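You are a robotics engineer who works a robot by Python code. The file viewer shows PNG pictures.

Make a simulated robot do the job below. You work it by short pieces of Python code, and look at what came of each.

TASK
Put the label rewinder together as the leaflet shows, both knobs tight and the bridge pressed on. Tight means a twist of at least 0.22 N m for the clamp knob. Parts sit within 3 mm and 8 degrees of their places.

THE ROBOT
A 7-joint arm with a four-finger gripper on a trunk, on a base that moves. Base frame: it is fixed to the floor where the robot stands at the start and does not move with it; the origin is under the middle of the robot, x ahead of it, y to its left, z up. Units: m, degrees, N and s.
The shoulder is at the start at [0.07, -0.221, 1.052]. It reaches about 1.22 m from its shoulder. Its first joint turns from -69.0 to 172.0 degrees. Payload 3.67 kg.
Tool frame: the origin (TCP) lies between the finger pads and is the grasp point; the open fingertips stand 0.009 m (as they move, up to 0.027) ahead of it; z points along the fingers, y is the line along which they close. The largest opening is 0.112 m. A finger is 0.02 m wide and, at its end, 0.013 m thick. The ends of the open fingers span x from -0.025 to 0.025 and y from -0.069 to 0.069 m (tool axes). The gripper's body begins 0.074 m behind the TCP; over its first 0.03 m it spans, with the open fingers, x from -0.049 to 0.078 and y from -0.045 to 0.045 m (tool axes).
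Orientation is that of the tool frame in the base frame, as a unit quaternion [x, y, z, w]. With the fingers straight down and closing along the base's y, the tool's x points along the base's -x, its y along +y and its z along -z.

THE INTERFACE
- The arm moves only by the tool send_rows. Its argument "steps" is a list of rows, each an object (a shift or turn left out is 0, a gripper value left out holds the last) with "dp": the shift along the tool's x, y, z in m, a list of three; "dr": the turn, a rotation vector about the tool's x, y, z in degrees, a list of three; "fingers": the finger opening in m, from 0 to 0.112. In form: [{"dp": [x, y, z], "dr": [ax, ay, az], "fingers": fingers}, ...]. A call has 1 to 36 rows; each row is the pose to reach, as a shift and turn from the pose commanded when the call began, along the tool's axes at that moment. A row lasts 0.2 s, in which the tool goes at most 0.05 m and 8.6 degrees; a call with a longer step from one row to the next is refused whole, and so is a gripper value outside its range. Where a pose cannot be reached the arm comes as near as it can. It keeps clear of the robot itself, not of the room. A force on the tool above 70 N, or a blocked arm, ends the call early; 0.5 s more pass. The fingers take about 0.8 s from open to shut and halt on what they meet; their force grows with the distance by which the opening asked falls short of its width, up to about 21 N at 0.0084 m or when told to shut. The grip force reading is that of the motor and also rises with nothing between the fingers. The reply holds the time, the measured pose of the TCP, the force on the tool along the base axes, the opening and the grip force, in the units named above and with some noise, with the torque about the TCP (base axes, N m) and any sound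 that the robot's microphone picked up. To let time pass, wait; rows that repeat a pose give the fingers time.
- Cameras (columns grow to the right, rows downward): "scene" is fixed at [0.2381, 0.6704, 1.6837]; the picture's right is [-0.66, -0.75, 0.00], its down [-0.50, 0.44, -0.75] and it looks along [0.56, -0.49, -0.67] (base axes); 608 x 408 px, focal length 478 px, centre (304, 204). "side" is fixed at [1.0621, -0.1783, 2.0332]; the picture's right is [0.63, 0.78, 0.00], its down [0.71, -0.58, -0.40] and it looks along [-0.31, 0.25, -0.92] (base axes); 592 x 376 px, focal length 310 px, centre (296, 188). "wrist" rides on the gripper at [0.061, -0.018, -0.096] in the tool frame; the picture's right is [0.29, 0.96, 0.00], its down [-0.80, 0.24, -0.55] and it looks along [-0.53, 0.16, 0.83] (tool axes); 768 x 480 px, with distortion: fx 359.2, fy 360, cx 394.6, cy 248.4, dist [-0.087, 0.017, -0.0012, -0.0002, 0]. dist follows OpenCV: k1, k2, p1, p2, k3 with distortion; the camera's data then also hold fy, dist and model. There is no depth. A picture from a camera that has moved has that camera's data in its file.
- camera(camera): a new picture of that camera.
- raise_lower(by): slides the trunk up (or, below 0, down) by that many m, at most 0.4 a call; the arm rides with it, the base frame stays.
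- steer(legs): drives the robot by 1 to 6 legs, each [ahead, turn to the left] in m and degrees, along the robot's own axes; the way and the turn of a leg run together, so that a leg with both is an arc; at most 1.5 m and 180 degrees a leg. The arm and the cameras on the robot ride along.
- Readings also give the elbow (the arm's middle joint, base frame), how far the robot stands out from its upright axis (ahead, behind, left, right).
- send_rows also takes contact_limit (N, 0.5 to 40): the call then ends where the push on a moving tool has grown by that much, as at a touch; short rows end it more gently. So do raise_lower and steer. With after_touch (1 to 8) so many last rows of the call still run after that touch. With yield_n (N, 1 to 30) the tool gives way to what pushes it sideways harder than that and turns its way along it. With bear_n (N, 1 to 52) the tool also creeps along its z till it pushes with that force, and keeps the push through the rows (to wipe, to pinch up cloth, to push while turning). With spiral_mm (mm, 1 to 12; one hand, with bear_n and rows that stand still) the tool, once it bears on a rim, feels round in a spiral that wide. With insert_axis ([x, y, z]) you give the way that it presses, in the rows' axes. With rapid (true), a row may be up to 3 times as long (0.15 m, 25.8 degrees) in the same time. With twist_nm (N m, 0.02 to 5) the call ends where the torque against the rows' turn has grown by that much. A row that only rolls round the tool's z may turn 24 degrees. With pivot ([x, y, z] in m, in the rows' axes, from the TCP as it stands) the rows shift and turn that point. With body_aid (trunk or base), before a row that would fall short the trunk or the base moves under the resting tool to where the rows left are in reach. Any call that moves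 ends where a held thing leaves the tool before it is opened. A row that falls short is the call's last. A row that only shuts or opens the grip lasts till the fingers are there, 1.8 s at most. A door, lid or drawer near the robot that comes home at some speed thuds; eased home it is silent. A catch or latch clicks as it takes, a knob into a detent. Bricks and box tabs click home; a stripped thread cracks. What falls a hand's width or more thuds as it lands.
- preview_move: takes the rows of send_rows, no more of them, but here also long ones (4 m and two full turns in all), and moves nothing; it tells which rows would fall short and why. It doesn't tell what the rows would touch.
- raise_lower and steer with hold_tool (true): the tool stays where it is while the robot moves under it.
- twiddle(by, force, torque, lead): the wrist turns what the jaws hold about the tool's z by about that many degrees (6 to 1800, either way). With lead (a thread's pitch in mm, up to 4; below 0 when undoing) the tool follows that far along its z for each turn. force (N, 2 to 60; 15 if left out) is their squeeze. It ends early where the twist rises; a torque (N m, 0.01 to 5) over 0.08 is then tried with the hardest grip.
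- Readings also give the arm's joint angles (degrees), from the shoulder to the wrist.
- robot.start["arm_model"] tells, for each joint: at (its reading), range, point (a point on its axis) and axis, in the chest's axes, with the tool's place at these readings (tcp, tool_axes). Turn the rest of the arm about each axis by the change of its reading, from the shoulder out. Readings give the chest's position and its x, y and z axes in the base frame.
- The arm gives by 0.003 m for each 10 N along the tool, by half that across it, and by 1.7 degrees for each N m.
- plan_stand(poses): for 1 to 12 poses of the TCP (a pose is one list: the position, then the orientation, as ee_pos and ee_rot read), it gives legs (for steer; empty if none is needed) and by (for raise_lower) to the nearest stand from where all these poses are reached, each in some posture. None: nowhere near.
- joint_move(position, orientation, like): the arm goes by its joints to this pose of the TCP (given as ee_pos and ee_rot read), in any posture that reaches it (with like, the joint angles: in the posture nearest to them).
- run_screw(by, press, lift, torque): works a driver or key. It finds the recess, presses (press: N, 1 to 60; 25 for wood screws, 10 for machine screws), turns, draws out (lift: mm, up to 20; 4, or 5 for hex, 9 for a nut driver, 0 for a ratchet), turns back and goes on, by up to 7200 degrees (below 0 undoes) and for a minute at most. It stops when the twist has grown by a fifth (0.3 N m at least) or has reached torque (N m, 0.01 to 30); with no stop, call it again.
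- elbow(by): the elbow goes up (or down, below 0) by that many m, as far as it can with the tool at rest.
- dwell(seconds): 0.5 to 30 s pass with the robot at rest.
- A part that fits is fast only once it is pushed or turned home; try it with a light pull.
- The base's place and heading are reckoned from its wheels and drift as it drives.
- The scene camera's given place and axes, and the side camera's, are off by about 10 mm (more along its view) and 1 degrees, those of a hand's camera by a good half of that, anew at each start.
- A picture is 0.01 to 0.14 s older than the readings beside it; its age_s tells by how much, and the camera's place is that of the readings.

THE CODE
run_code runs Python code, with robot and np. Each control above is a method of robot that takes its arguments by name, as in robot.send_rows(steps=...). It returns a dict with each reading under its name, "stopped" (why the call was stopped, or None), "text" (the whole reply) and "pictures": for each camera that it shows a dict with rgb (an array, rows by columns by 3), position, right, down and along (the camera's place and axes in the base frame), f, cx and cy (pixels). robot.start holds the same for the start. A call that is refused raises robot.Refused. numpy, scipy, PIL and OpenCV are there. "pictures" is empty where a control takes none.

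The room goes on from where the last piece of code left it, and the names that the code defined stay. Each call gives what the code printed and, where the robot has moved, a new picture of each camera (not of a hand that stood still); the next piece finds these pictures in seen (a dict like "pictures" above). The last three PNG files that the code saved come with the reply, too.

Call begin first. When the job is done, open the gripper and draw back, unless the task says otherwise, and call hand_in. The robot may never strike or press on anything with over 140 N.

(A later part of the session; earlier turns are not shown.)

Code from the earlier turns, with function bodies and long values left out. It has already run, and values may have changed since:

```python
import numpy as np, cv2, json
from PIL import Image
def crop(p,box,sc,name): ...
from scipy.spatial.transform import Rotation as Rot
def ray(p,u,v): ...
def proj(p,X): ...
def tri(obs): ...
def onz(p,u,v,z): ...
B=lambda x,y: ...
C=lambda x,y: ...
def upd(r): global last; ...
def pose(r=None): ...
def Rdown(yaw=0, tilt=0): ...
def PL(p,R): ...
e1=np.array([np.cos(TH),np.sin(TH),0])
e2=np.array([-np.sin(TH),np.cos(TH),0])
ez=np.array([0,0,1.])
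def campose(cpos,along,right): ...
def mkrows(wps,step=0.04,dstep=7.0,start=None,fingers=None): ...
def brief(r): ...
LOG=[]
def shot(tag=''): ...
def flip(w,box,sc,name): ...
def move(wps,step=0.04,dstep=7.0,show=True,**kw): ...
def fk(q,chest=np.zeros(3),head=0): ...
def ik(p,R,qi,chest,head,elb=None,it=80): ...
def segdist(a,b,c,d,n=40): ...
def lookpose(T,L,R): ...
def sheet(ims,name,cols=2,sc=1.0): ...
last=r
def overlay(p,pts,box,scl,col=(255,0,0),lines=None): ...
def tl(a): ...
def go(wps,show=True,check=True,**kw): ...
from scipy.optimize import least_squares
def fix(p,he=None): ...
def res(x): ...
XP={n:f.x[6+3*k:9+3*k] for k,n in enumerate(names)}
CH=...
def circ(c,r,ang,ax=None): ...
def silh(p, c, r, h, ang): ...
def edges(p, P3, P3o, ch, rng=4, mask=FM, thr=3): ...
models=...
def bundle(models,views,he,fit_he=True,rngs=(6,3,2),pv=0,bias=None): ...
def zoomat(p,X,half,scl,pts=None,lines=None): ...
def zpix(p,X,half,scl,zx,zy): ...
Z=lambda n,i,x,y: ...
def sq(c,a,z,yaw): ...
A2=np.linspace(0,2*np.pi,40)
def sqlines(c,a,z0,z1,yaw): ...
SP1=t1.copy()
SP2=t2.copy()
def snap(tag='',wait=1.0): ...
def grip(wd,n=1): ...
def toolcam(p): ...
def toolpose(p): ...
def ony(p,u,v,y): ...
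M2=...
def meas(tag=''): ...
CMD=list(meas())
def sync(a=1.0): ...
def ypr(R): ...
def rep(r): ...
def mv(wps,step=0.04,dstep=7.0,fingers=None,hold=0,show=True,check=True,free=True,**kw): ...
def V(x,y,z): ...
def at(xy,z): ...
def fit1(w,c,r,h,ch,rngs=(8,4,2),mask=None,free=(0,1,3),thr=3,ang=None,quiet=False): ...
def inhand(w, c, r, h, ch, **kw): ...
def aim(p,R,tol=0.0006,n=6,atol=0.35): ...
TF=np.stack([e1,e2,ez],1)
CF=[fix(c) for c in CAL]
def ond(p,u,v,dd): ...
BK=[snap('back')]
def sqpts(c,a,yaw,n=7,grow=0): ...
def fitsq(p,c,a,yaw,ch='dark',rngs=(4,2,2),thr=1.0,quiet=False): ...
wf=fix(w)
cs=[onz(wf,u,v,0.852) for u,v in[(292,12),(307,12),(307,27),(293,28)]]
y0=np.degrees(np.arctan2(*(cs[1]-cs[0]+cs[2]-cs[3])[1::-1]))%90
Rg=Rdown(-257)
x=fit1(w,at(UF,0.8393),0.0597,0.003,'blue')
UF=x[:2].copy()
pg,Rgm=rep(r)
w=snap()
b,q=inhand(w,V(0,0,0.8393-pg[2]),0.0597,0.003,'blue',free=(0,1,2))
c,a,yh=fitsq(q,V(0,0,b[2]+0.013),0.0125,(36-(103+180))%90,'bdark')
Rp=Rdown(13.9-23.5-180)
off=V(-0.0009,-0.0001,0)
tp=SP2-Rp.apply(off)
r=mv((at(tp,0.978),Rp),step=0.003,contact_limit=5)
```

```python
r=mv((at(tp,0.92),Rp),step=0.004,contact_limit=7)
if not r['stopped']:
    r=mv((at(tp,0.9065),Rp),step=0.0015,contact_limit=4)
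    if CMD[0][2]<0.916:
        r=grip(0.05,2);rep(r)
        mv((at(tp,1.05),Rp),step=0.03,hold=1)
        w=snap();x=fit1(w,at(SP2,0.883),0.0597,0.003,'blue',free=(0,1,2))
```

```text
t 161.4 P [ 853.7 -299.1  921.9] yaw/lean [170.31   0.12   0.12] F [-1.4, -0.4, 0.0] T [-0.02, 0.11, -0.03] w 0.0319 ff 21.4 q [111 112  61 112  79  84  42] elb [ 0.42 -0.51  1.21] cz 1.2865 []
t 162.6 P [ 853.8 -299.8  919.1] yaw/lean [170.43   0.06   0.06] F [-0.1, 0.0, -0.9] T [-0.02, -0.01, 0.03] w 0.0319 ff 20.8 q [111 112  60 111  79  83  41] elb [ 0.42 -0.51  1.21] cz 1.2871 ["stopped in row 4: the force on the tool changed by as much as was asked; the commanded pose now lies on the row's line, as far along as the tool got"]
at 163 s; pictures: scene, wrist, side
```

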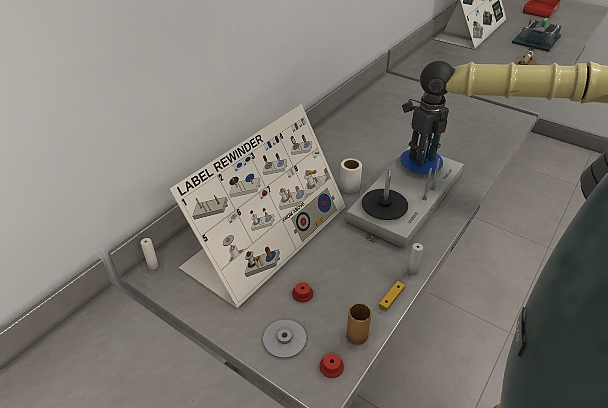

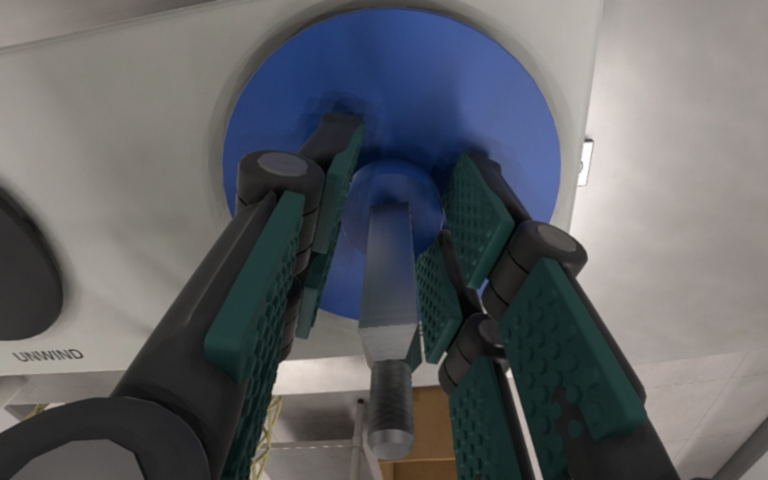

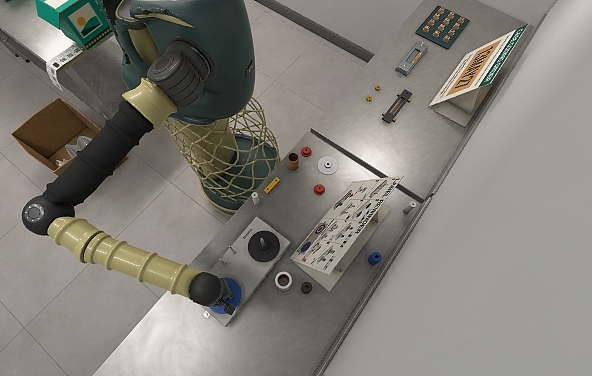

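```python
r=mv((at(tp,0.9065),Rp),step=0.002,contact_limit=7)
r=upd(robot.dwell(seconds=0.5));rep(r)
if CMD[0][2]<0.915:
    r=grip(0.05,2);rep(r)
    mv((at(tp,1.05),Rp),step=0.03,hold=1)
    w=snap();x=fit1(w,at(SP2,0.883),0.0597,0.003,'blue',free=(0,1,2))
```

```text
t 164.6 P [ 853.7 -299.7  911.6] yaw/lean [170.37   0.06   0.05] F [0.1, -0.4, 0.7] T [-0.02, 0.0, 0.02] w 0.0319 ff 20.6 q [110 112  60 111  78  82  42] elb [ 0.42 -0.51  1.21] cz 1.2868 ["stopped in row 7: the force on the tool changed by as much as was asked; the commanded pose now lies on the row's line, as far along as the tool got"]
t 165.1 P [ 853.7 -299.6  911.6] yaw/lean [170.35   0.05  -0.01] F [0.2, -1.6, 0.7] T [-0.03, 0.02, 0.01] w 0.0319 ff 21.1 q [110 112  60 112  78  83  42] elb [ 0.42 -0.51  1.21] cz 1.287 ['mean force: [0.53, -1.43, 0.16]']
t 166.7 P [ 853.4 -299.6  911.1] yaw/lean [170.37   0.03   0.  ] F [0.0, 0.2, 0.4] T [-0.03, -0.02, 0.0] w 0.0498 ff 0.0 q [111 112  59 110  78  82  41] elb [ 0.42 -0.51  1.21] cz 1.287 ['mean force: [0.37, -0.34, -0.16]']
t 168.2 P [ 853.8 -299.3 1049.1] yaw/lean [170.48  -0.1   -0.27] F [-1.1, 0.3, 1.0] T [0.0, 0.0, 0.02] w 0.0498 ff 0.0 q [114 112  73 113  83  99  41] elb [ 0.43 -0.5   1.21] cz 1.2863 []
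fit [ 852.67 -299.57  883.4    59.7 ] n 64 inl 64
at 169 s; pictures: scene, wrist, side
```

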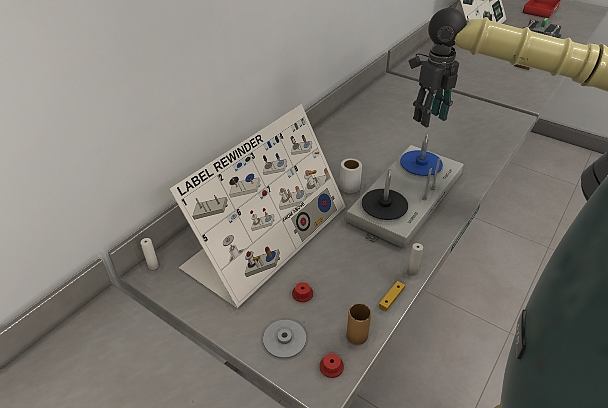

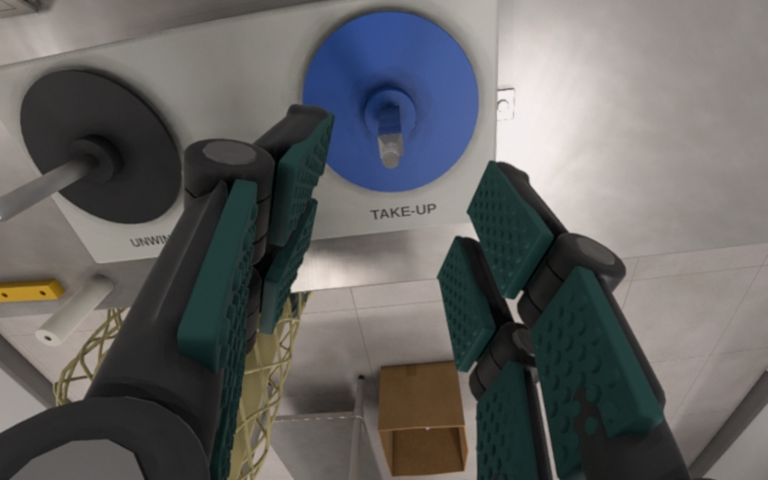

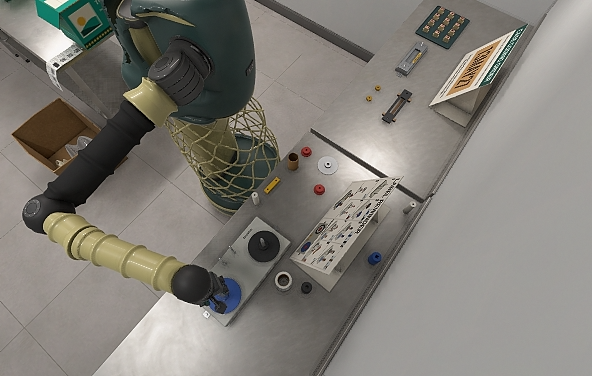

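```python
def TW(d,l,z):return d*e1+l*e2+z*ez
wA=fix(BK[0]);wB=fix([c for c in LOG if abs(toolpose(c)[0][2]-1.0218)<0.002 and toolpose(c)[0][0]>1.1][-1])
def line2d(obs):
    A=[];b=[]
    for p_,u,v in obs:
        o,d=ray(p_,u,v);o=(o@TF)[[0,2]];d=(d@TF)[[0,2]];n=np.array([d[1],-d[0]]);A.append(n);b.append(n@o)
    return np.linalg.lstsq(np.array(A),np.array(b),rcond=None)[0]
print('lip front top',line2d([(wA,129,40),(wB,200,60)]),'lip back',line2d([(wA,117,40),(wB,183,60)]),'lip foot',line2d([(wA,183,40),(wB,260,60)]))
mv([(TW(0.95,-0.45,1.2),Rdown(-230)),(TW(1.03,-0.38,1.2),Rdown(-257))],fingers=0.07,hold=1);BK.append(snap('back'))
mv([(TW(1.06,-0.2,1.2),Rdown(-257))],hold=1);BK.append(snap('back'))
mv([(TW(1.06,-0.03,1.2),Rdown(-257))],hold=1);BK.append(snap('back'))
mv([(TW(1.06,0.1,1.2),Rdown(-257))],hold=1);BK.append(snap('back'))
sheet([c['rgb'] for c in BK[1:]],'a.png',2,1.3)
```

```text
lip front top [1.1632 0.9101] lip back [1.1713 0.9114] lip foot [1.1494 0.8547]
t 172.8 P [1090.5 -140.7 1198. ] yaw/lean [102.97  -0.39  -0.04] F [-0.7, 1.9, -0.3] T [0.0, -0.03, 0.06] w 0.0702 ff 0.1 q [114  77  76  81  94 100 111] elb [ 0.68 -0.37  1.34] cz 1.2885 []
t 176.6 P [1075.9   47.1 1198.2] yaw/lean [102.8   -0.12   0.14] F [-0.1, -0.1, -0.1] T [0.01, 0.01, 0.03] w 0.0702 ff 0.1 q [112  66  75  86  98  96 126] elb [ 0.74 -0.28  1.37] cz 1.285 []
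t 180.0 P [1044.1  209.3 1197.2] yaw/lean [102.93   0.06   0.11] F [-0.1, -0.2, -0.3] T [-0.02, 0.04, 0.03] w 0.0702 ff 0.0 q [110  54  75  86 102  92 138] elb [ 0.78 -0.19  1.4 ] cz 1.2846 []
t 182.6 P [1011.   335.4 1199.3] yaw/lean [102.9   -0.06  -0.02] F [-0.2, -0.2, -0.3] T [0.01, 0.0, 0.02] w 0.0702 ff 0.1 q [109  43  77  84 103  91 146] elb [ 0.8  -0.1   1.41] cz 1.2846 []
at 184 s; pictures: scene, wrist, side, a.png
```

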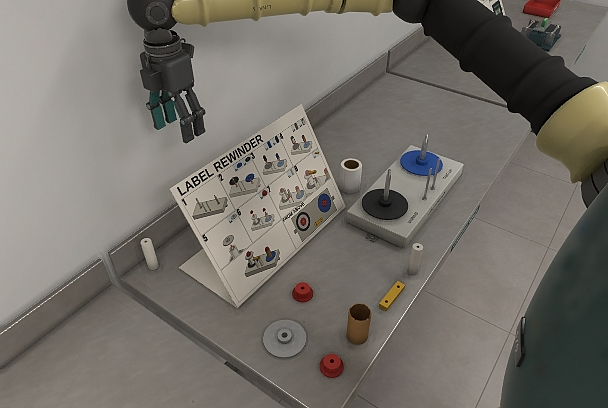

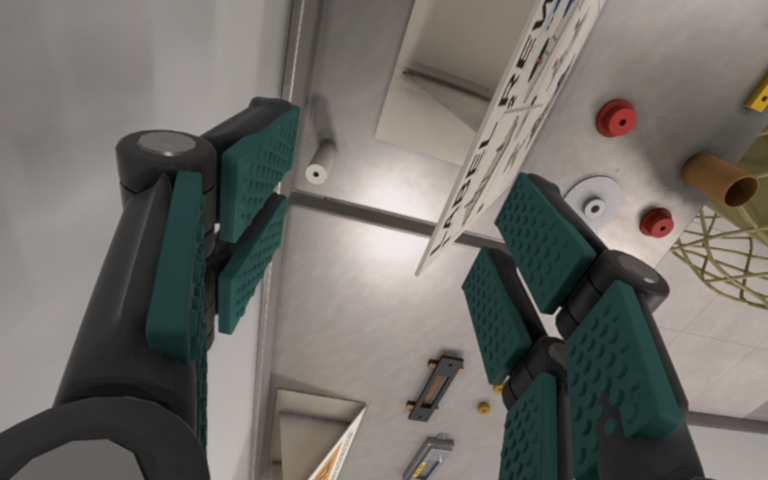

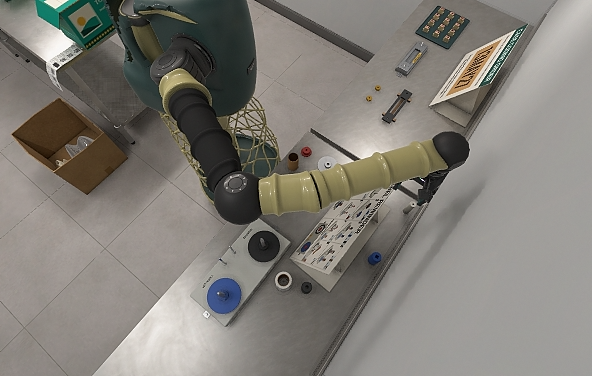

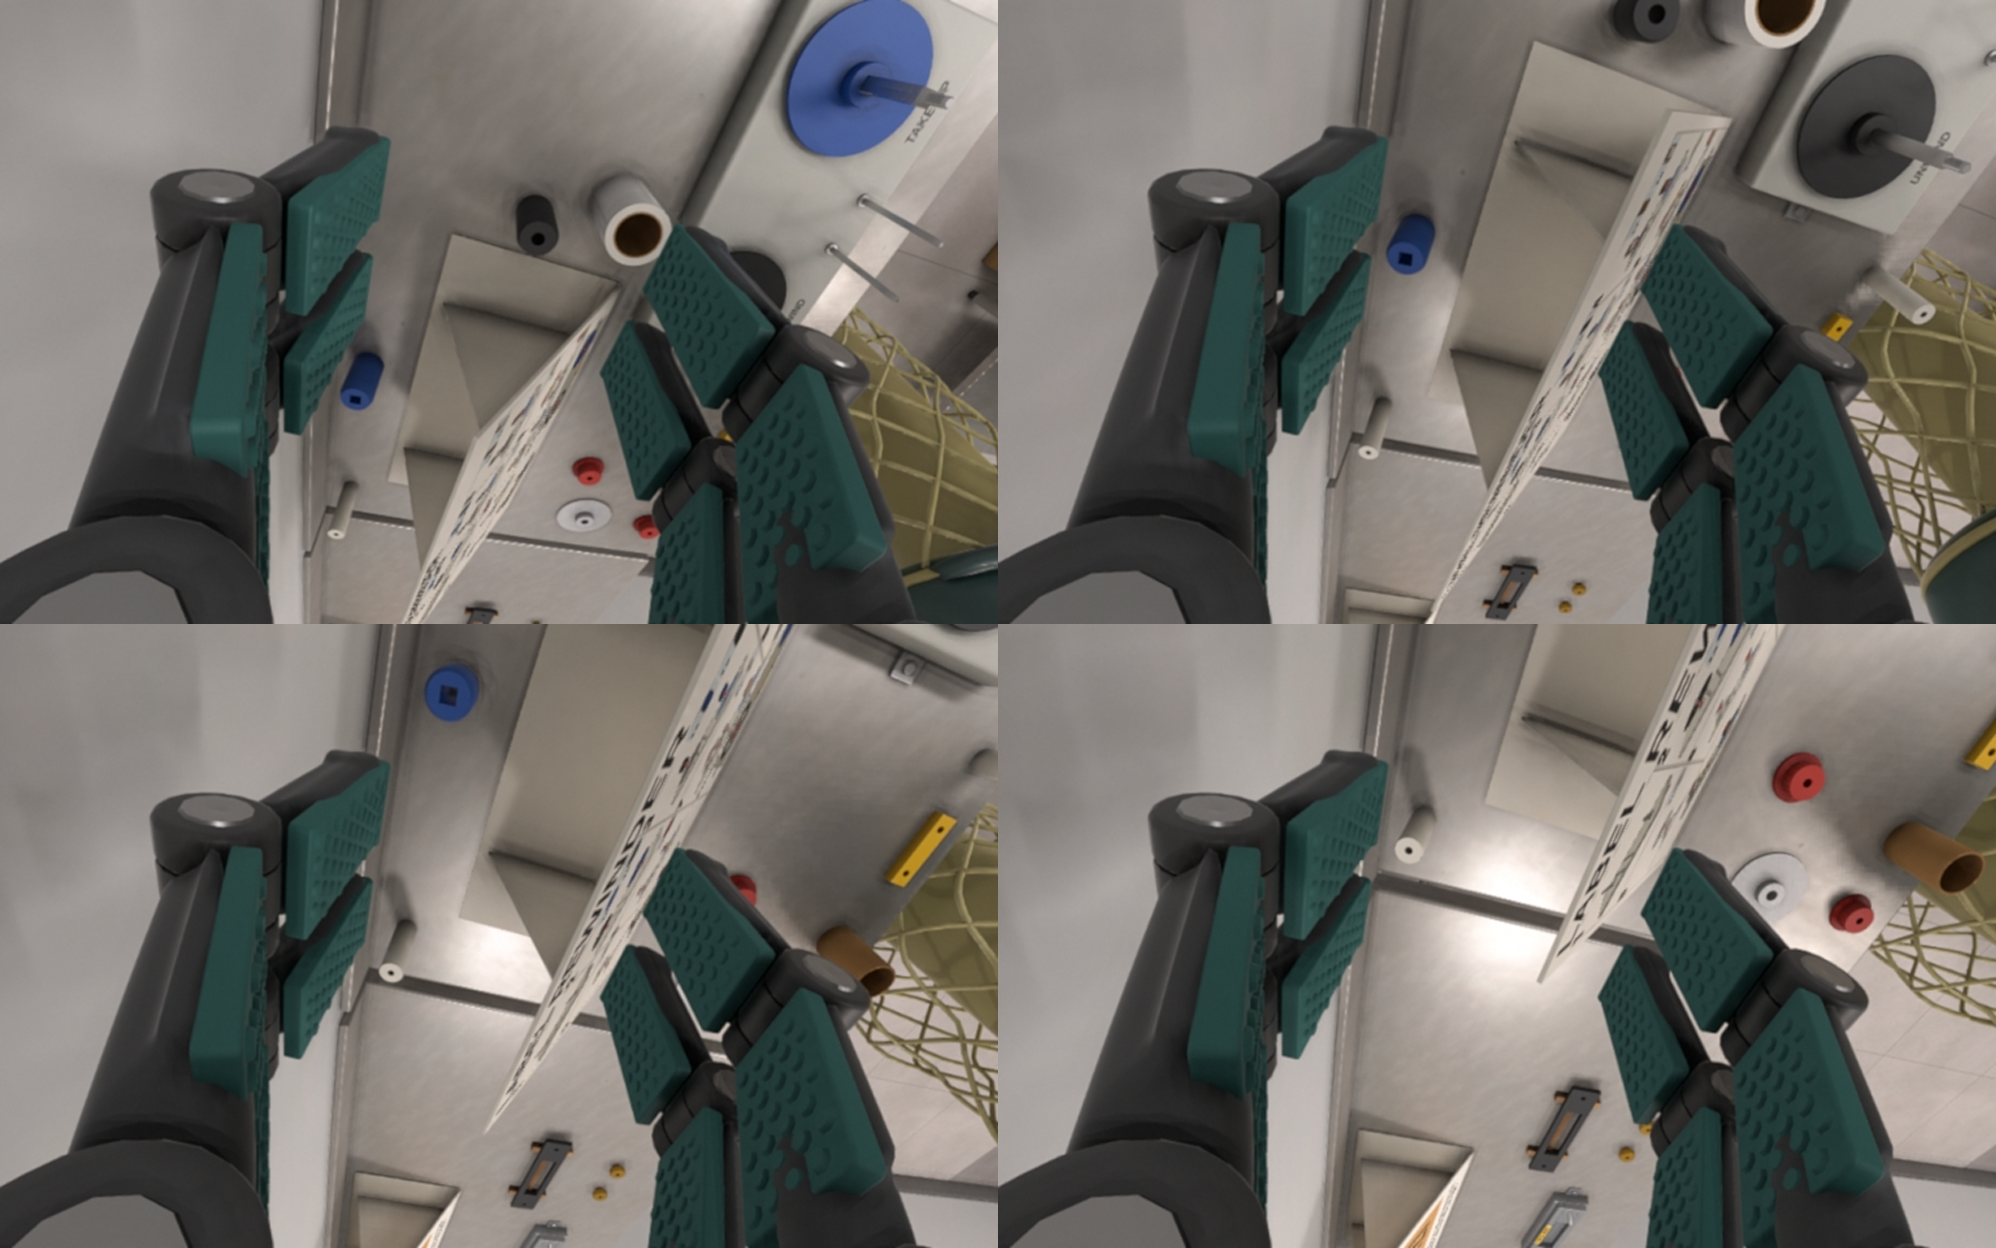

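```python
BF_=[fix(c) for c in BK]
def SH(k,x,y): return (BF_[k],(x%998+0.5)/1.3-0.5,(y%624+0.5)/1.3-0.5)
def t_(n,o):
    X,e=tri(o);XP[n]=X;print(n,X,X@TF,np.round(np.array(e)*1000,1))
t_('lfTR',[SH(1,475,439),SH(2,1668,112)])
t_('lfTL',[SH(3,485,1135),SH(4,1539,982)])
t_('lfbR',[SH(1,452,234),SH(2,1533,41)])
t_('lfbL',[SH(1,389,483),SH(3,459,917),SH(4,1486,804)])
t_('lfBR',[SH(1,619,283),SH(2,1732,119)])
t_('uhub',[SH(1,355,399),SH(2,1405,258),SH(3,448,695)])
t_('roller2',[SH(1,336,533),SH(2,1368,452),SH(3,391,972),SH(4,1409,850)])
t_('gusR',[SH(1,444,302),SH(2,1516,146)])
t_('gusL',[SH(3,490,852),SH(4,1523,719)])
for k,pp in {1:[(343,10),(328,120)],2:[(1387,10),(1372,115)],3:[(393,640),(378,750)],4:[(1392,640),(1378,750)]}.items():
    print('lip top',[ (onz(*SH(k,*a),0.912)@TF)[:2] for a in pp])
for k,pp in {1:[(328,10),(314,120)],2:[(1372,10),(1357,115)],3:[(380,640),(366,745)],4:[(1379,640),(1366,745)]}.items():
    print('lip back',[ (onz(*SH(k,*a),0.912)@TF)[:2] for a in pp])
sheet([zoomat(BF_[3],XP['uhub'],50,7),zoomat(BF_[2],XP['uhub'],50,7),overlay(BK[3],None,(230,0,370,140),5),overlay(BK[4],None,(230,60,370,200),5)],'a.png',2)
```

```text
lfTR [ 1.0361 -0.0045  1.1013] [ 1.0085 -0.2375  1.1013] [0.8 0.8]
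lfTL [0.9539 0.4061 1.1011] [1.0208 0.1811 1.1011] [0.1 0.1]
lfbR [1.0759 0.0027 0.8387] [ 1.0489 -0.2394  0.8387] [0.3 0.3]
lfbL [0.9926 0.4138 0.8408] [1.0602 0.1799 0.8408] [3.  3.5 0.6]
lfBR [ 0.8901 -0.0354  0.8423] [ 0.8593 -0.2347  0.8423] [3. 3.]
uhub [1.0943 0.2116 0.897 ] [ 1.1139 -0.0399  0.897 ] [0.6 2.3 2.8]
roller2 [1.0383 0.4587 0.9164] [1.1149 0.2134 0.9164] [0.6 2.3 2.5 0.3]
gusR [1.0456 0.0872 0.8285] [ 1.0384 -0.1503  0.8285] [1.9 1.9]
gusL [0.9996 0.3321 0.8338] [1.0487 0.0987 0.8338] [1. 1.]
lip top [array([ 1.1573, -0.4139]), array([ 1.1603, -0.338 ])]
lip top [array([ 1.1546, -0.2318]), array([ 1.1546, -0.1603])]
lip top [array([ 1.1593, -0.0653]), array([1.1585, 0.0102])]
lip top [array([1.1546, 0.0652]), array([1.1529, 0.141 ])]
lip back [array([ 1.1674, -0.4113]), array([ 1.1708, -0.3353])]
lip back [array([ 1.1646, -0.2291]), array([ 1.1656, -0.1573])]
lip back [array([ 1.168, -0.063]), array([1.1679, 0.009 ])]
lip back [array([1.1634, 0.0676]), array([1.1624, 0.1398])]
at 184 s; pictures: a.png
```

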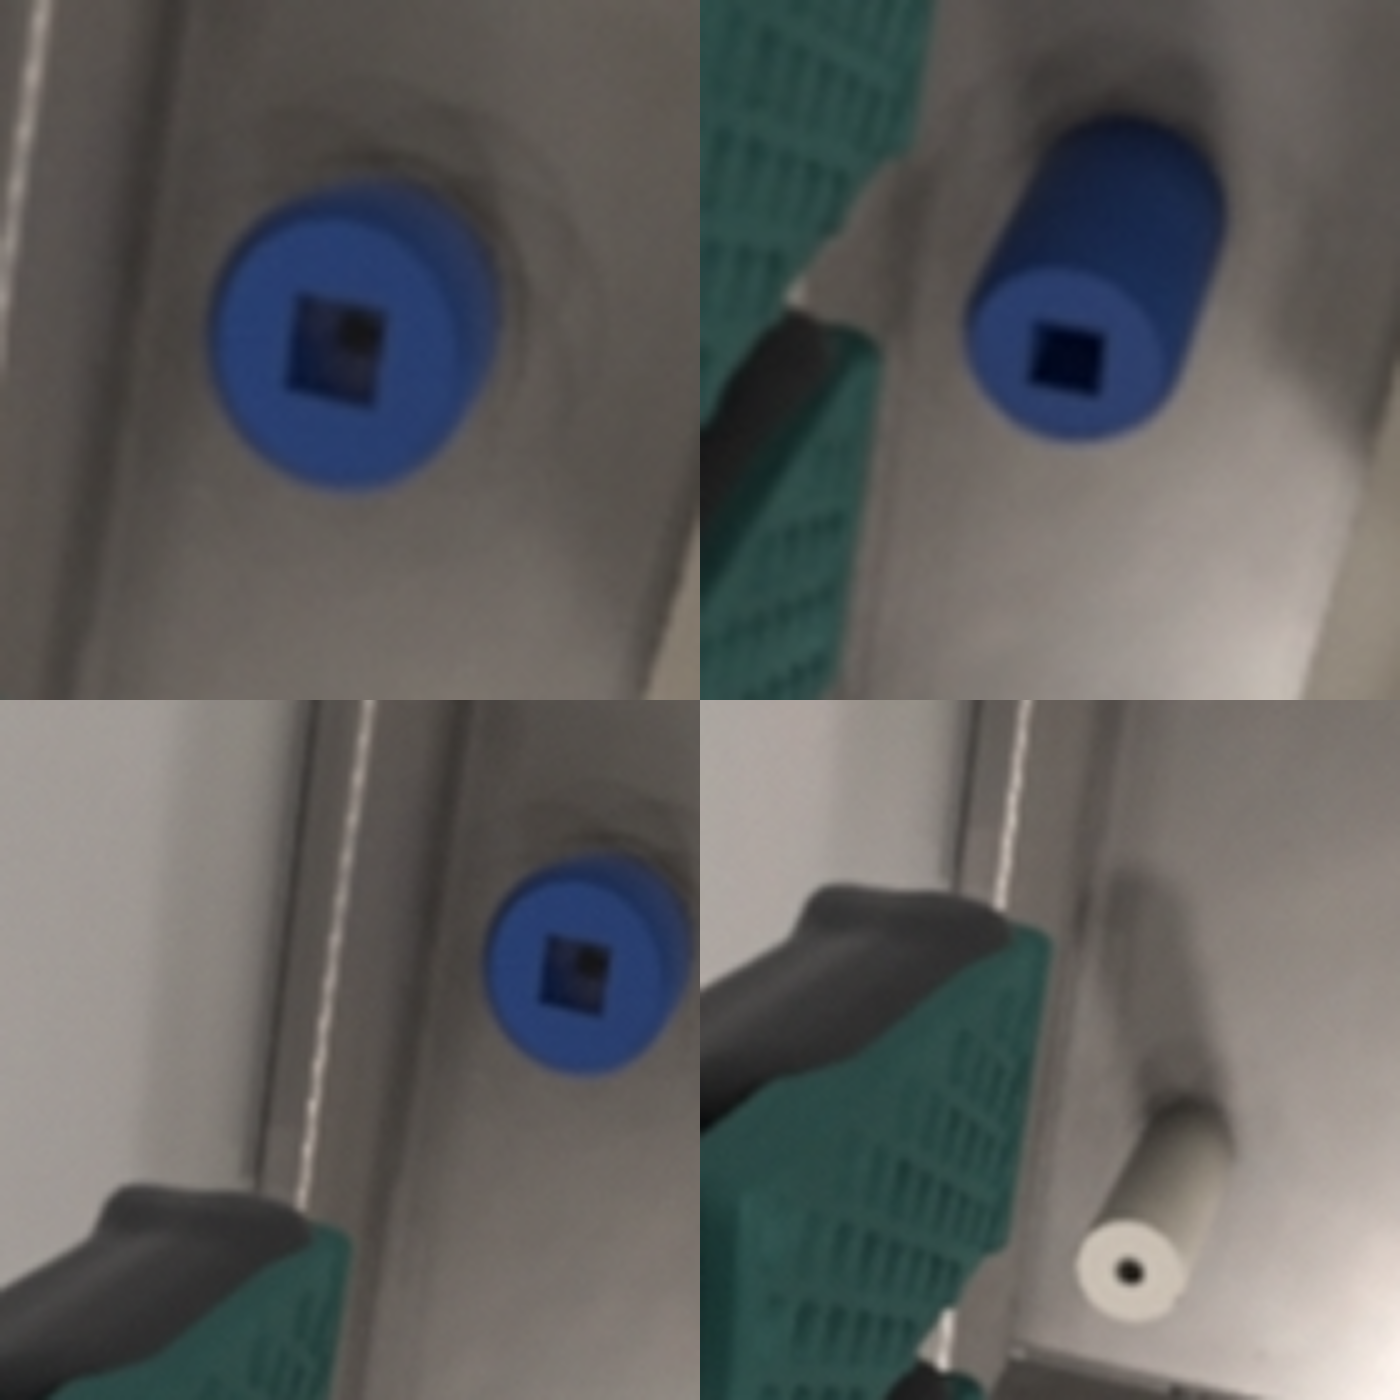

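```python
def shift(w,c,r,h,ch,rngs=(8,3),**k):
    x=fit1(w,c,r,h,ch,rngs=rngs,quiet=True,**k);return np.round(((x[:3]-c)@TF)[:2]*1000,1)
kB=M2['knobB_hole']['x'][:3];kA=M2['knobA_hole']['x'][:3];HB=models['bhubhole']['x'][:3];RL=models['roll']['x'][:3]
print('v1',shift(BK[1],HB,0.006,0,'dark',thr=1),shift(BK[1],RL,0.021,0,'brown'),shift(BK[1],at(SP2,0.8834),0.0597,0.003,'blue'))
print('v2',shift(BK[2],HB,0.006,0,'dark',thr=1),shift(BK[2],at(SP1,0.8834),0.0597,0.003,'dark'))
print('v4',shift(BK[4],kB,0.004,0,'dark'),shift(BK[4],kA,0.004,0,'dark'))
for i in range(5):
    w=snap(wait=0.5+0.13*i);print(np.round(toolpose(w)[0]*1000,1),ypr(toolpose(w)[1]),w['age_s'],shift(w,kB,0.004,0,'dark'),shift(w,XP['roller2'],0.003,0,'dark'),last['chest position'],last['chest axes'])
for c in LOG[-17:]:
    print(c['tag'],np.round(toolpose(c)[0]*1000,1),ypr(toolpose(c)[1]),c['age_s'])
```

```text
v1 [-1.1 -0.3] [-1.2 -0.3] [-2.4 -1.2]
v2 [-2.6 -0.1] [-2.7 -0.4]
v4 [-0.3 -0.1] [-0.6 -0.5]
[1010.7  336.  1199.7] [102.94  -0.02   0.06] 0.032 [-0.4 -0.1] [0.7 0.2] [0.1357, 0.1532, 1.2846] [[0.8681, 0.4964, -0.0003], [-0.4964, 0.8681, 0.0006], [0.0005, -0.0004, 1.0]]
[1010.7  336.  1199.7] [102.95  -0.02   0.06] 0.033 [-0.3 -0.1] [0.7 0.2] [0.1357, 0.1532, 1.2846] [[0.8681, 0.4964, -0.0003], [-0.4964, 0.8681, 0.0006], [0.0005, -0.0004, 1.0]]
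[1010.7  336.  1199.7] [102.94  -0.02   0.06] 0.034 [-0.4 -0.1] [0.7 0.2] [0.1357, 0.1532, 1.2846] [[0.8681, 0.4964, -0.0003], [-0.4964, 0.8681, 0.0006], [0.0005, -0.0004, 1.0]]
[1010.8  336.  1199.7] [102.94  -0.02   0.06] 0.036 [-0.3 -0.1] [0.8 0.2] [0.1357, 0.1532, 1.2846] [[0.8681, 0.4964, -0.0003], [-0.4964, 0.8681, 0.0006], [0.0005, -0.0004, 1.0]]
[1010.7  336.  1199.7] [102.94  -0.02   0.06] 0.037 [-0.4 -0.1] [0.7 0.2] [0.1357, 0.1532, 1.2846] [[0.8681, 0.4964, -0.0003], [-0.4964, 0.8681, 0.0006], [0.0005, -0.0004, 1.0]]
 [1090.5 -140.7 1198. ] [102.97  -0.39  -0.04] 0.034
 [1090.5 -140.7 1198. ] [102.97  -0.39  -0.04] 0.034
back [1091.5 -143.  1198.1] [102.9   -0.49   0.06] 0.036
 [1075.9   47.1 1198.2] [102.8   -0.12   0.14] 0.023
 [1075.9   47.1 1198.2] [102.8   -0.12   0.14] 0.023
back [1074.1   48.8 1198.9] [102.92  -0.16  -0.01] 0.025
 [1044.1  209.3 1197.2] [102.93   0.06   0.11] 0.039
 [1044.1  209.3 1197.2] [102.93   0.06   0.11] 0.039
back [1044.1  209.6 1197.4] [102.91   0.08   0.09] 0.04
 [1011.   335.4 1199.3] [102.9   -0.06  -0.02] 0.02
 [1011.   335.4 1199.3] [102.9   -0.06  -0.02] 0.02
back [1010.8  336.  1199.7] [102.94  -0.02   0.06] 0.021
 [1010.7  336.  1199.7] [102.94  -0.02   0.06] 0.032
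 [1010.7  336.  1199.7] [102.95  -0.02   0.06] 0.033
 [1010.7  336.  1199.7] [102.94  -0.02   0.06] 0.034
 [1010.8  336.  1199.7] [102.94  -0.02   0.06] 0.036
 [1010.7  336.  1199.7] [102.94  -0.02   0.06] 0.037
at 187 s; pictures: scene, wrist, side
```

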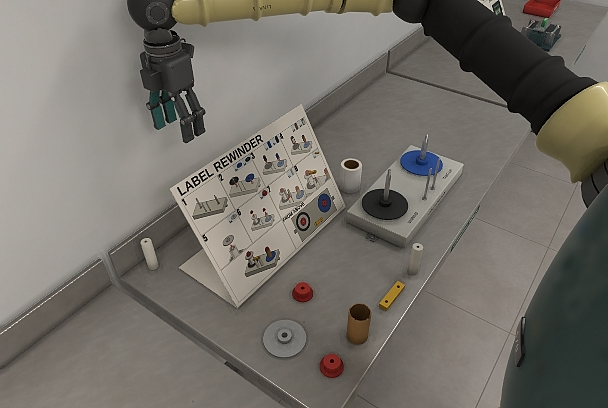

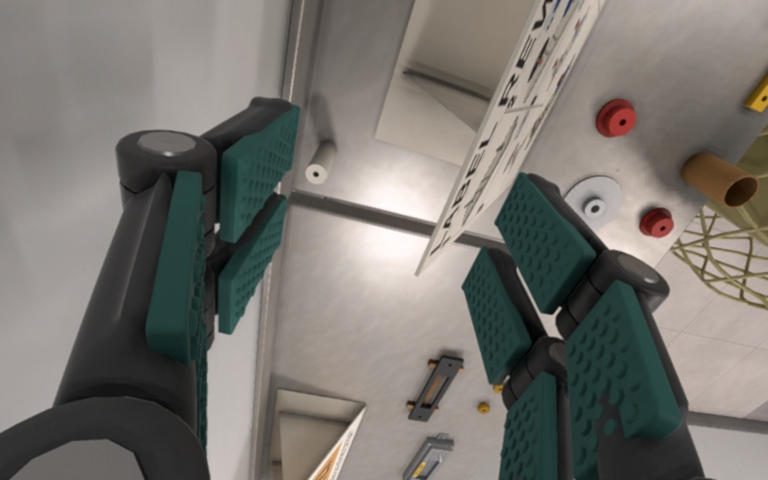

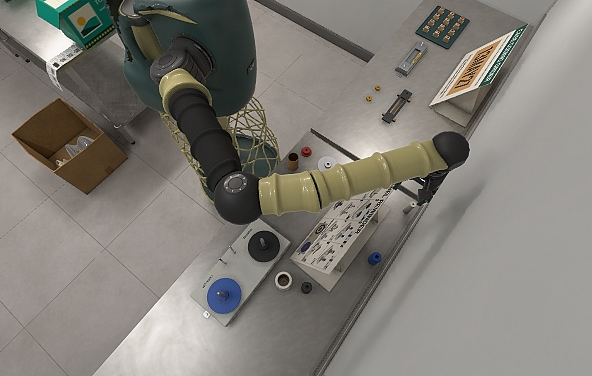

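```python
def boxpts(lo,hi,st=0.008):
    g=[np.linspace(lo[i],hi[i],max(2,int(np.ceil((hi[i]-lo[i])/st))+1)) for i in range(3)]
    P=np.stack(np.meshgrid(*g,indexing='ij'),-1).reshape(-1,3)
    on=np.zeros(len(P),bool)
    for i in range(3):on|=np.isclose(P[:,i],lo[i])|np.isclose(P[:,i],hi[i])
    return P[on]
def tipz(w): return 0.027-(0.05-np.sqrt(0.05**2-(w/2-0.0175)**2))
_HP={}
def handpts(w):
    if w in _HP:return _HP[w]
    tz=tipz(w);P=[];N=[]
    def add(a,r,n):P.append(np.c_[a,np.full(len(a),r)]);N.extend([n]*len(a))
    for sg in(1,-1):
        a=boxpts([-0.025,w/2,tz-0.05],[0.025,w/2+0.013,tz]);a[:,1]*=sg;add(a,0,'finger')
        for t in np.linspace(0,1,7):
            y=(w/2+0.012)*(1-t)+0.03*t;z=(tz-0.054)*(1-t)-0.08*t
            add(np.array([[x,sg*y,z] for x in(-0.019,-0.006,0.006,0.019)]),0.011,'link')
    add(boxpts([-0.029,-0.045,-0.135],[0.029,0.045,-0.074]),0,'body')
    add(boxpts([-0.049,-0.03,-0.13],[-0.029,0.03,-0.08]),0,'box')
    add(boxpts([0.029,-0.038,-0.125],[0.08,0.004,-0.078]),0,'cam')
    add(np.array([[0,0,z] for z in np.linspace(-0.14,-0.19,6)]),0.034,'ring')
    add(np.array([[0,0,-0.2215]]),0.045,'ball')
    _HP[w]=(np.vstack(P),np.array(N));return _HP[w]
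def rectd(X,o,u,v):
    lu,lv=np.linalg.norm(u),np.linalg.norm(v);a=np.clip((X-o)@u/lu**2,0,1);b=np.clip((X-o)@v/lv**2,0,1)
    return np.linalg.norm(X-o-a[:,None]*u-b[:,None]*v,axis=1)
def cyld(X,c,r,z1):
    dr=np.linalg.norm(X[:,:2]-np.array(c)[:2],axis=1)-r;dz=X[:,2]-z1
    return np.where((dr<0)&(dz<0),np.maximum(dr,dz),np.hypot(np.maximum(dr,0),np.maximum(dz,0)))
from scipy.spatial import cKDTree
LBR=TW(0.861,-0.235,0.839);Lv=XP['lfTR']-LBR;Lu=XP['lfTL']-XP['lfTR']
gp=[]
for l,d1 in((-0.150,1.04),(0.099,1.048)):
    A_,B_,C_=TW(d1,l,0.838),TW(d1-0.178,l,0.838),TW(d1-0.055,l,1.06)
    gp+=[A_+a*(B_-A_)+b*(C_-A_) for a in np.linspace(0,1,30) for b in np.linspace(0,1,40) if a+b<=1]
GT=cKDTree(np.array(gp))
CYL={'roll':(RL,0.031,0.917),'sp1':(SP1,0.006,0.992),'sp2':(SP2,0.008,0.978),'pin1':(XP['pin1'],0.003,0.976),'pin2':(XP['pin2'],0.003,0.976),'bhub':(HB,0.02,0.901),'core':(M2['core_in']['x'][:3],0.023,0.917),'roller1':(M2['roller1_hole']['x'][:3],0.011,0.92),'knobA':(kA,0.024,0.858),'knobB':(kB,0.024,0.858),'fl1':(SP1,0.06,0.884),'fl2':(SP2,0.06,0.884)}
def obst(X,skip=()):
    D={'leaflet':rectd(X,LBR,Lu,Lv)-0.002,'gusset':GT.query(X)[0]-0.002,'wall':1.165-X@e1,'table':X[:,2]-0.839}
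    dd=1.155-X@e1;dz=X[:,2]-0.913;D['lip']=np.where((dd<0)&(dz<0),np.maximum(dd,dz),np.hypot(np.maximum(dd,0),np.maximum(dz,0)))
    for k,(c,r,z1) in CYL.items():D[k]=cyld(X,c,r,z1)
    return {k:v for k,v in D.items() if k not in skip}
def clear(p,R,w,skip=(),elbow=None,top=1):
    H,N=handpts(w);X=p+R.apply(H[:,:3]);rad=H[:,3]
    if elbow is not None:
        wc=p+R.apply([0,0,-0.2215]);F=wc+np.linspace(0.03,1,30)[:,None]*(np.array(elbow)-wc);X=np.vstack([X,F]);rad=np.r_[rad,np.linspace(0.043,0.06,30)];N=np.r_[N,['forearm']*30]
    o=sorted([(float((v-rad).min()),k,str(N[(v-rad).argmin()])) for k,v in obst(X,skip).items()])
    return o[0] if top==1 else [(round(a*1000),b,c) for a,b,c in o[:top]]
def gpose(top,depth,yaw,tilt,w=0.036):
    # the tool axis passes through the part's axis at half the overlap; fingertips 'depth' under the top
    R=Rdown(yaw,tilt);g=np.array(top)-[0,0,depth/2];return g-R.apply([0,0,tipz(w)-depth/2]),R
for nm,top,wd,skip in(('bhub',HB,0.052,('bhub',)),('uhub',at(XP['uhub'],0.900),0.052,()),('roller2',at(XP['roller2'],0.92),0.036,()),('roll',RL,0.076,('roll','bhub'))):
    o=[]
    for yaw in range(-347,14,10):
        for tilt in(-25,-20,-15,-10,-5,0,5,10,15,20,25):
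            p_,R_=gpose(top,0.03,yaw,tilt);c=clear(p_,R_,wd,skip);o.append((round(c[0]*1000,1),yaw,tilt,c[1],c[2]))
    o.sort(reverse=True);print(nm,o[:8])
    for tl_ in(0,5,10,15):print('   ',[i for i in o if abs(i[2])==tl_][:3])
```

```text
bhub [(22.7, -337, -25, 'table', 'finger'), (18.7, 13, -20, 'roll', 'finger'), (18.7, -347, -20, 'roll', 'finger'), (18.3, 13, -25, 'roll', 'finger'), (18.3, -167, 25, 'roll', 'finger'), (18.3, -347, -25, 'roll', 'finger'), (17.3, -157, 25, 'leaflet', 'box'), (15.5, -167, 20, 'leaflet', 'box')]
    [(3.0, -27, 0, 'roll', 'link'), (0.6, -157, 0, 'leaflet', 'body'), (0.6, -337, 0, 'leaflet', 'body')]
    [(7.1, -17, -5, 'roll', 'link'), (6.6, -237, 5, 'roll', 'link'), (5.6, -227, 5, 'leaflet', 'box')]
    [(8.8, -7, -10, 'roll', 'finger'), (7.7, -227, 10, 'roll', 'link'), (7.5, -27, -10, 'roll', 'link')]
    [(12.8, 3, -15, 'roll', 'finger'), (12.8, -177, 15, 'roll', 'finger'), (9.4, -307, 15, 'leaflet', 'body')]
uhub [(13.6, 13, 10, 'leaflet', 'ball'), (13.6, -347, 10, 'leaflet', 'ball'), (10.4, 13, 5, 'wall', 'box'), (10.4, -347, 5, 'wall', 'box'), (7.7, 3, 10, 'lip', 'finger'), (7.7, -337, 10, 'lip', 'finger'), (5.8, 3, 5, 'wall', 'box'), (5.8, -337, 5, 'wall', 'box')]
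    [(2.1, 13, 0, 'wall', 'box'), (2.1, -347, 0, 'wall', 'box'), (1.1, -77, 0, 'lip', 'link')]
    [(10.4, 13, 5, 'wall', 'box'), (10.4, -347, 5, 'wall', 'box'), (5.8, 3, 5, 'wall', 'box')]
    [(13.6, 13, 10, 'leaflet', 'ball'), (13.6, -347, 10, 'leaflet', 'ball'), (7.7, 3, 10, 'lip', 'finger')]
    [(-2.1, -67, 15, 'lip', 'finger'), (-2.1, -87, -15, 'lip', 'finger'), (-2.1, -247, -15, 'lip', 'finger')]
roller2 [(12.9, 13, 10, 'lip', 'finger'), (12.9, -347, 10, 'lip', 'finger'), (9.3, 13, 5, 'wall', 'box'), (9.3, -347, 5, 'wall', 'box'), (8.1, 13, 15, 'leaflet', 'ball'), (8.1, -347, 15, 'leaflet', 'ball'), (7.9, 3, 10, 'lip', 'finger'), (7.9, -337, 10, 'lip', 'finger')]
    [(5.1, -77, 0, 'wall', 'ball'), (5.1, -257, 0, 'wall', 'ball'), (1.1, 13, 0, 'wall', 'box')]
    [(9.3, 13, 5, 'wall', 'box'), (9.3, -347, 5, 'wall', 'box'), (5.1, -77, 5, 'wall', 'body')]
    [(12.9, 13, 10, 'lip', 'finger'), (12.9, -347, 10, 'lip', 'finger'), (7.9, 3, 10, 'lip', 'finger')]
    [(8.1, 13, 15, 'leaflet', 'ball'), (8.1, -347, 15, 'leaflet', 'ball'), (7.1, 3, 15, 'lip', 'finger')]
roll [(40.5, -47, -20, 'fl1', 'finger'), (40.5, -227, 20, 'fl1', 'finger'), (40.4, -47, -25, 'leaflet', 'finger'), (40.4, -227, 25, 'leaflet', 'finger'), (38.6, -47, -15, 'leaflet', 'link'), (38.6, -227, 15, 'leaflet', 'link'), (37.3, -277, 10, 'fl1', 'finger'), (37.3, -277, 5, 'fl1', 'finger')]
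    [(37.3, -277, 0, 'fl1', 'finger'), (35.6, -287, 0, 'fl1', 'finger'), (34.7, -57, 0, 'fl1', 'finger')]
    [(37.3, -277, 5, 'fl1', 'finger'), (35.2, -287, 5, 'fl1', 'finger'), (35.1, -267, 5, 'fl1', 'finger')]
    [(37.3, -277, 10, 'fl1', 'finger'), (35.7, -87, -10, 'fl1', 'finger'), (35.7, -267, 10, 'fl1', 'finger')]
    [(38.6, -47, -15, 'leaflet', 'link'), (38.6, -227, 15, 'leaflet', 'link'), (37.2, -97, -15, 'fl1', 'finger')]
at 187 s; pictures: none, as the robot has not moved
```

```python
def headnow():
    ax=np.array(last['chest axes']);return np.degrees(np.arctan2(ax[0][1],ax[0][0]))
def checkpath(wps,w,skip=(),step=0.015,q=None,start=None,chest=None):
    pa,Ra=start or tuple(CMD);q=np.array(q if q is not None else last['joint angles'],float);ch=chest if chest is not None else last['chest position']
    for (pb,Rb) in wps:
        rv=(Ra.inv()*Rb).as_rotvec();n=int(max(1,np.linalg.norm(pb-pa)/step,np.degrees(np.linalg.norm(rv))/6));best=(9,)
        for t in np.arange(1,n+1)/n:
            p_=pa+(pb-pa)*t;R_=Ra*Rot.from_rotvec(rv*t);q,e,pts=ik(p_,R_,q,ch,headnow(),it=6)
            c=clear(p_,R_,w,skip,elbow=pts[3]);best=min(best,c)
        print('seg',np.round(pb@TF,3),'min',round(best[0]*1000),best[1:],'end',clear(pb,Rb,w,skip,elbow=pts[3],top=3),'q',np.round(q),'elb',np.round(pts[3],2),round(e,4))
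        pa,Ra=pb,Rb
pg,Rg=gpose(HB,0.03,15,-20)
pre=pg-Rg.apply([0,0,0.05])
wps=[(TW(0.98,-0.3,1.22),Rdown(-200)),(TW(0.95,-0.40,1.2),Rdown(-100)),(TW(0.98,-0.38,1.12),Rdown(0,-15)),(pre+TW(0,-0.05,0.04),Rg),(pre,Rg),(pg,Rg)]
checkpath(wps,0.052,('bhub',))
```

```text
seg [ 0.98 -0.3   1.22] min 58 ('wall', 'link') end [(95, 'leaflet', 'finger'), (97, 'wall', 'cam'), (167, 'gusset', 'finger')] q [115.  79.  78.  94.  96. 102.  65.] elb [ 0.67 -0.38  1.34] 0.0
seg [ 0.95 -0.4   1.2 ] min 96 ('leaflet', 'finger') end [(162, 'wall', 'link'), (163, 'leaflet', 'finger'), (246, 'gusset', 'finger')] q [116.  87.  78.  93.  92. 104. -44.] elb [ 0.62 -0.42  1.31] 0.0
seg [ 0.98 -0.38  1.12] min 84 ('wall', 'ball') end [(84, 'wall', 'ball'), (103, 'leaflet', 'finger'), (186, 'roll', 'finger')] q [ 108.   79.   74.   81.  101.  104. -147.] elb [ 0.67 -0.37  1.32] 0.0
seg [ 0.997 -0.333  0.983] min 47 ('wall', 'ball') end [(47, 'wall', 'ball'), (48, 'leaflet', 'body'), (62, 'roll', 'finger')] q [  97.   71.   69.   78.  102.   96. -160.] elb [ 0.72 -0.32  1.3 ] 0.0
seg [ 0.997 -0.283  0.943] min 14 ('leaflet', 'body') end [(14, 'leaflet', 'body'), (38, 'roll', 'finger'), (47, 'wall', 'ball')] q [  94.   68.   68.   80.  103.   91. -156.] elb [ 0.73 -0.3   1.29] 0.0
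seg [ 0.98  -0.283  0.896] min 15 ('leaflet', 'forearm') end [(15, 'leaflet', 'forearm'), (20, 'roll', 'finger'), (24, 'table', 'finger')] q [  91.   69.   67.   81.  103.   87. -155.] elb [ 0.73 -0.31  1.28] 0.0
at 187 s; pictures: none, as the robot has not moved
```

```python
mv(wps[:2],fingers=0.052)
mv(wps[2:4],step=0.03,hold=1)
print(clear(*meas(),0.052,('bhub',),elbow=last['elbow'],top=3))
checkpath(wps[4:],0.052,('bhub',))
w=snap();x=fit1(w,HB,0.0061,0,'dark',thr=1)
```

```text
t 193.8 P [1016.2 -174.6 1200.5] yaw/lean [-99.91   0.04   0.07] F [0.0, -0.8, 0.0] T [0.04, -0.02, 0.01] w 0.052 ff 0.0 q [121  86  74  95  93 104 -41] elb [ 0.62 -0.42  1.31] cz 1.2854 []
t 199.3 P [1049.3 -103.1  981.6] yaw/lean [ 15.1  -18.95  -5.06] F [1.1, -0.6, -0.2] T [0.06, 0.03, -0.02] w 0.052 ff 0.0 q [  99   71   67   78  103   96 -160] elb [ 0.72 -0.33  1.3 ] cz 1.2799 []
[(45, 'wall', 'ball'), (52, 'leaflet', 'body'), (61, 'roll', 'finger')]
seg [ 0.997 -0.283  0.943] min 14 ('leaflet', 'body') end [(14, 'leaflet', 'body'), (38, 'roll', 'finger'), (47, 'wall', 'ball')] q [  96.   68.   67.   80.  104.   91. -155.] elb [ 0.74 -0.31  1.29] 0.0
seg [ 0.98  -0.283  0.896] min 15 ('leaflet', 'forearm') end [(15, 'leaflet', 'forearm'), (20, 'roll', 'finger'), (24, 'table', 'finger')] q [  93.   69.   66.   82.  103.   87. -155.] elb [ 0.73 -0.31  1.28] 0.0
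fit [1015.67  -56.82  900.17    4.94] n 48 inl 38
at 200 s; pictures: scene, wrist, side
```

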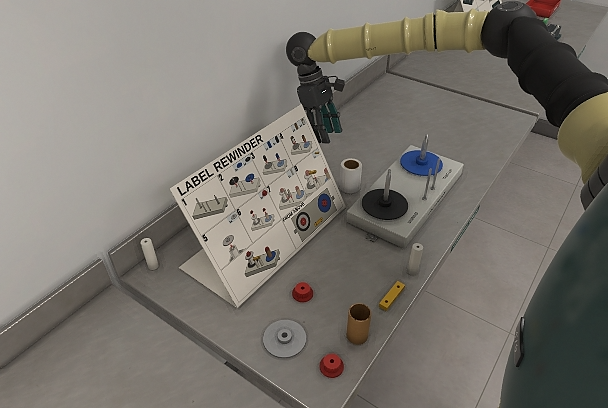

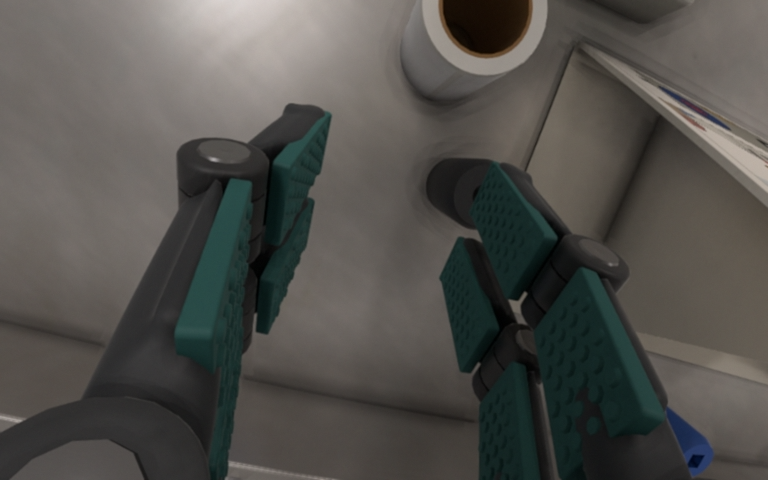

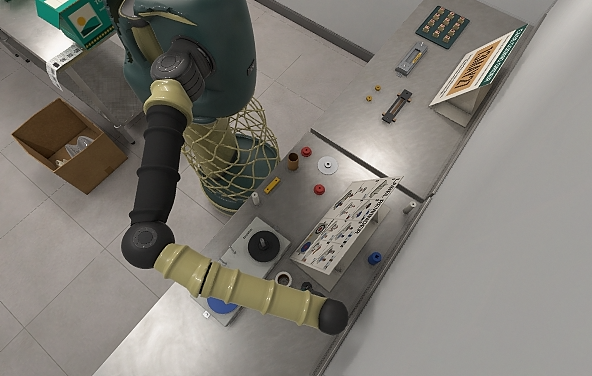

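```python
r=mv((pre,Rg),step=0.006,contact_limit=3)
w=snap();x=fit1(w,HB,0.0061,0,'dark',thr=1)
print(clear(*meas(),0.052,('bhub',),elbow=last['elbow'],top=3))
Image.fromarray(overlay(fix(w),None,(250,50,550,350),3.5,lines=[circ(x[:3],x[3],A2),circ(x[:3],0.019,A2),circ(at(x,0.836),0.019,A2)])).save('a.png')
```

```text
t 203.8 P [1034.9  -49.8  944.7] yaw/lean [ 15.2  -18.95  -5.06] F [-0.6, -1.5, 0.0] T [0.01, 0.04, 0.02] w 0.052 ff 0.0 q [  96   68   66   80  104   91 -156] elb [ 0.73 -0.3   1.29] cz 1.2804 []
fit [1014.58  -54.89  900.17    6.27] n 68 inl 64
[(13, 'leaflet', 'body'), (39, 'roll', 'finger'), (47, 'wall', 'ball')]
at 205 s; pictures: scene, wrist, side, a.png
```

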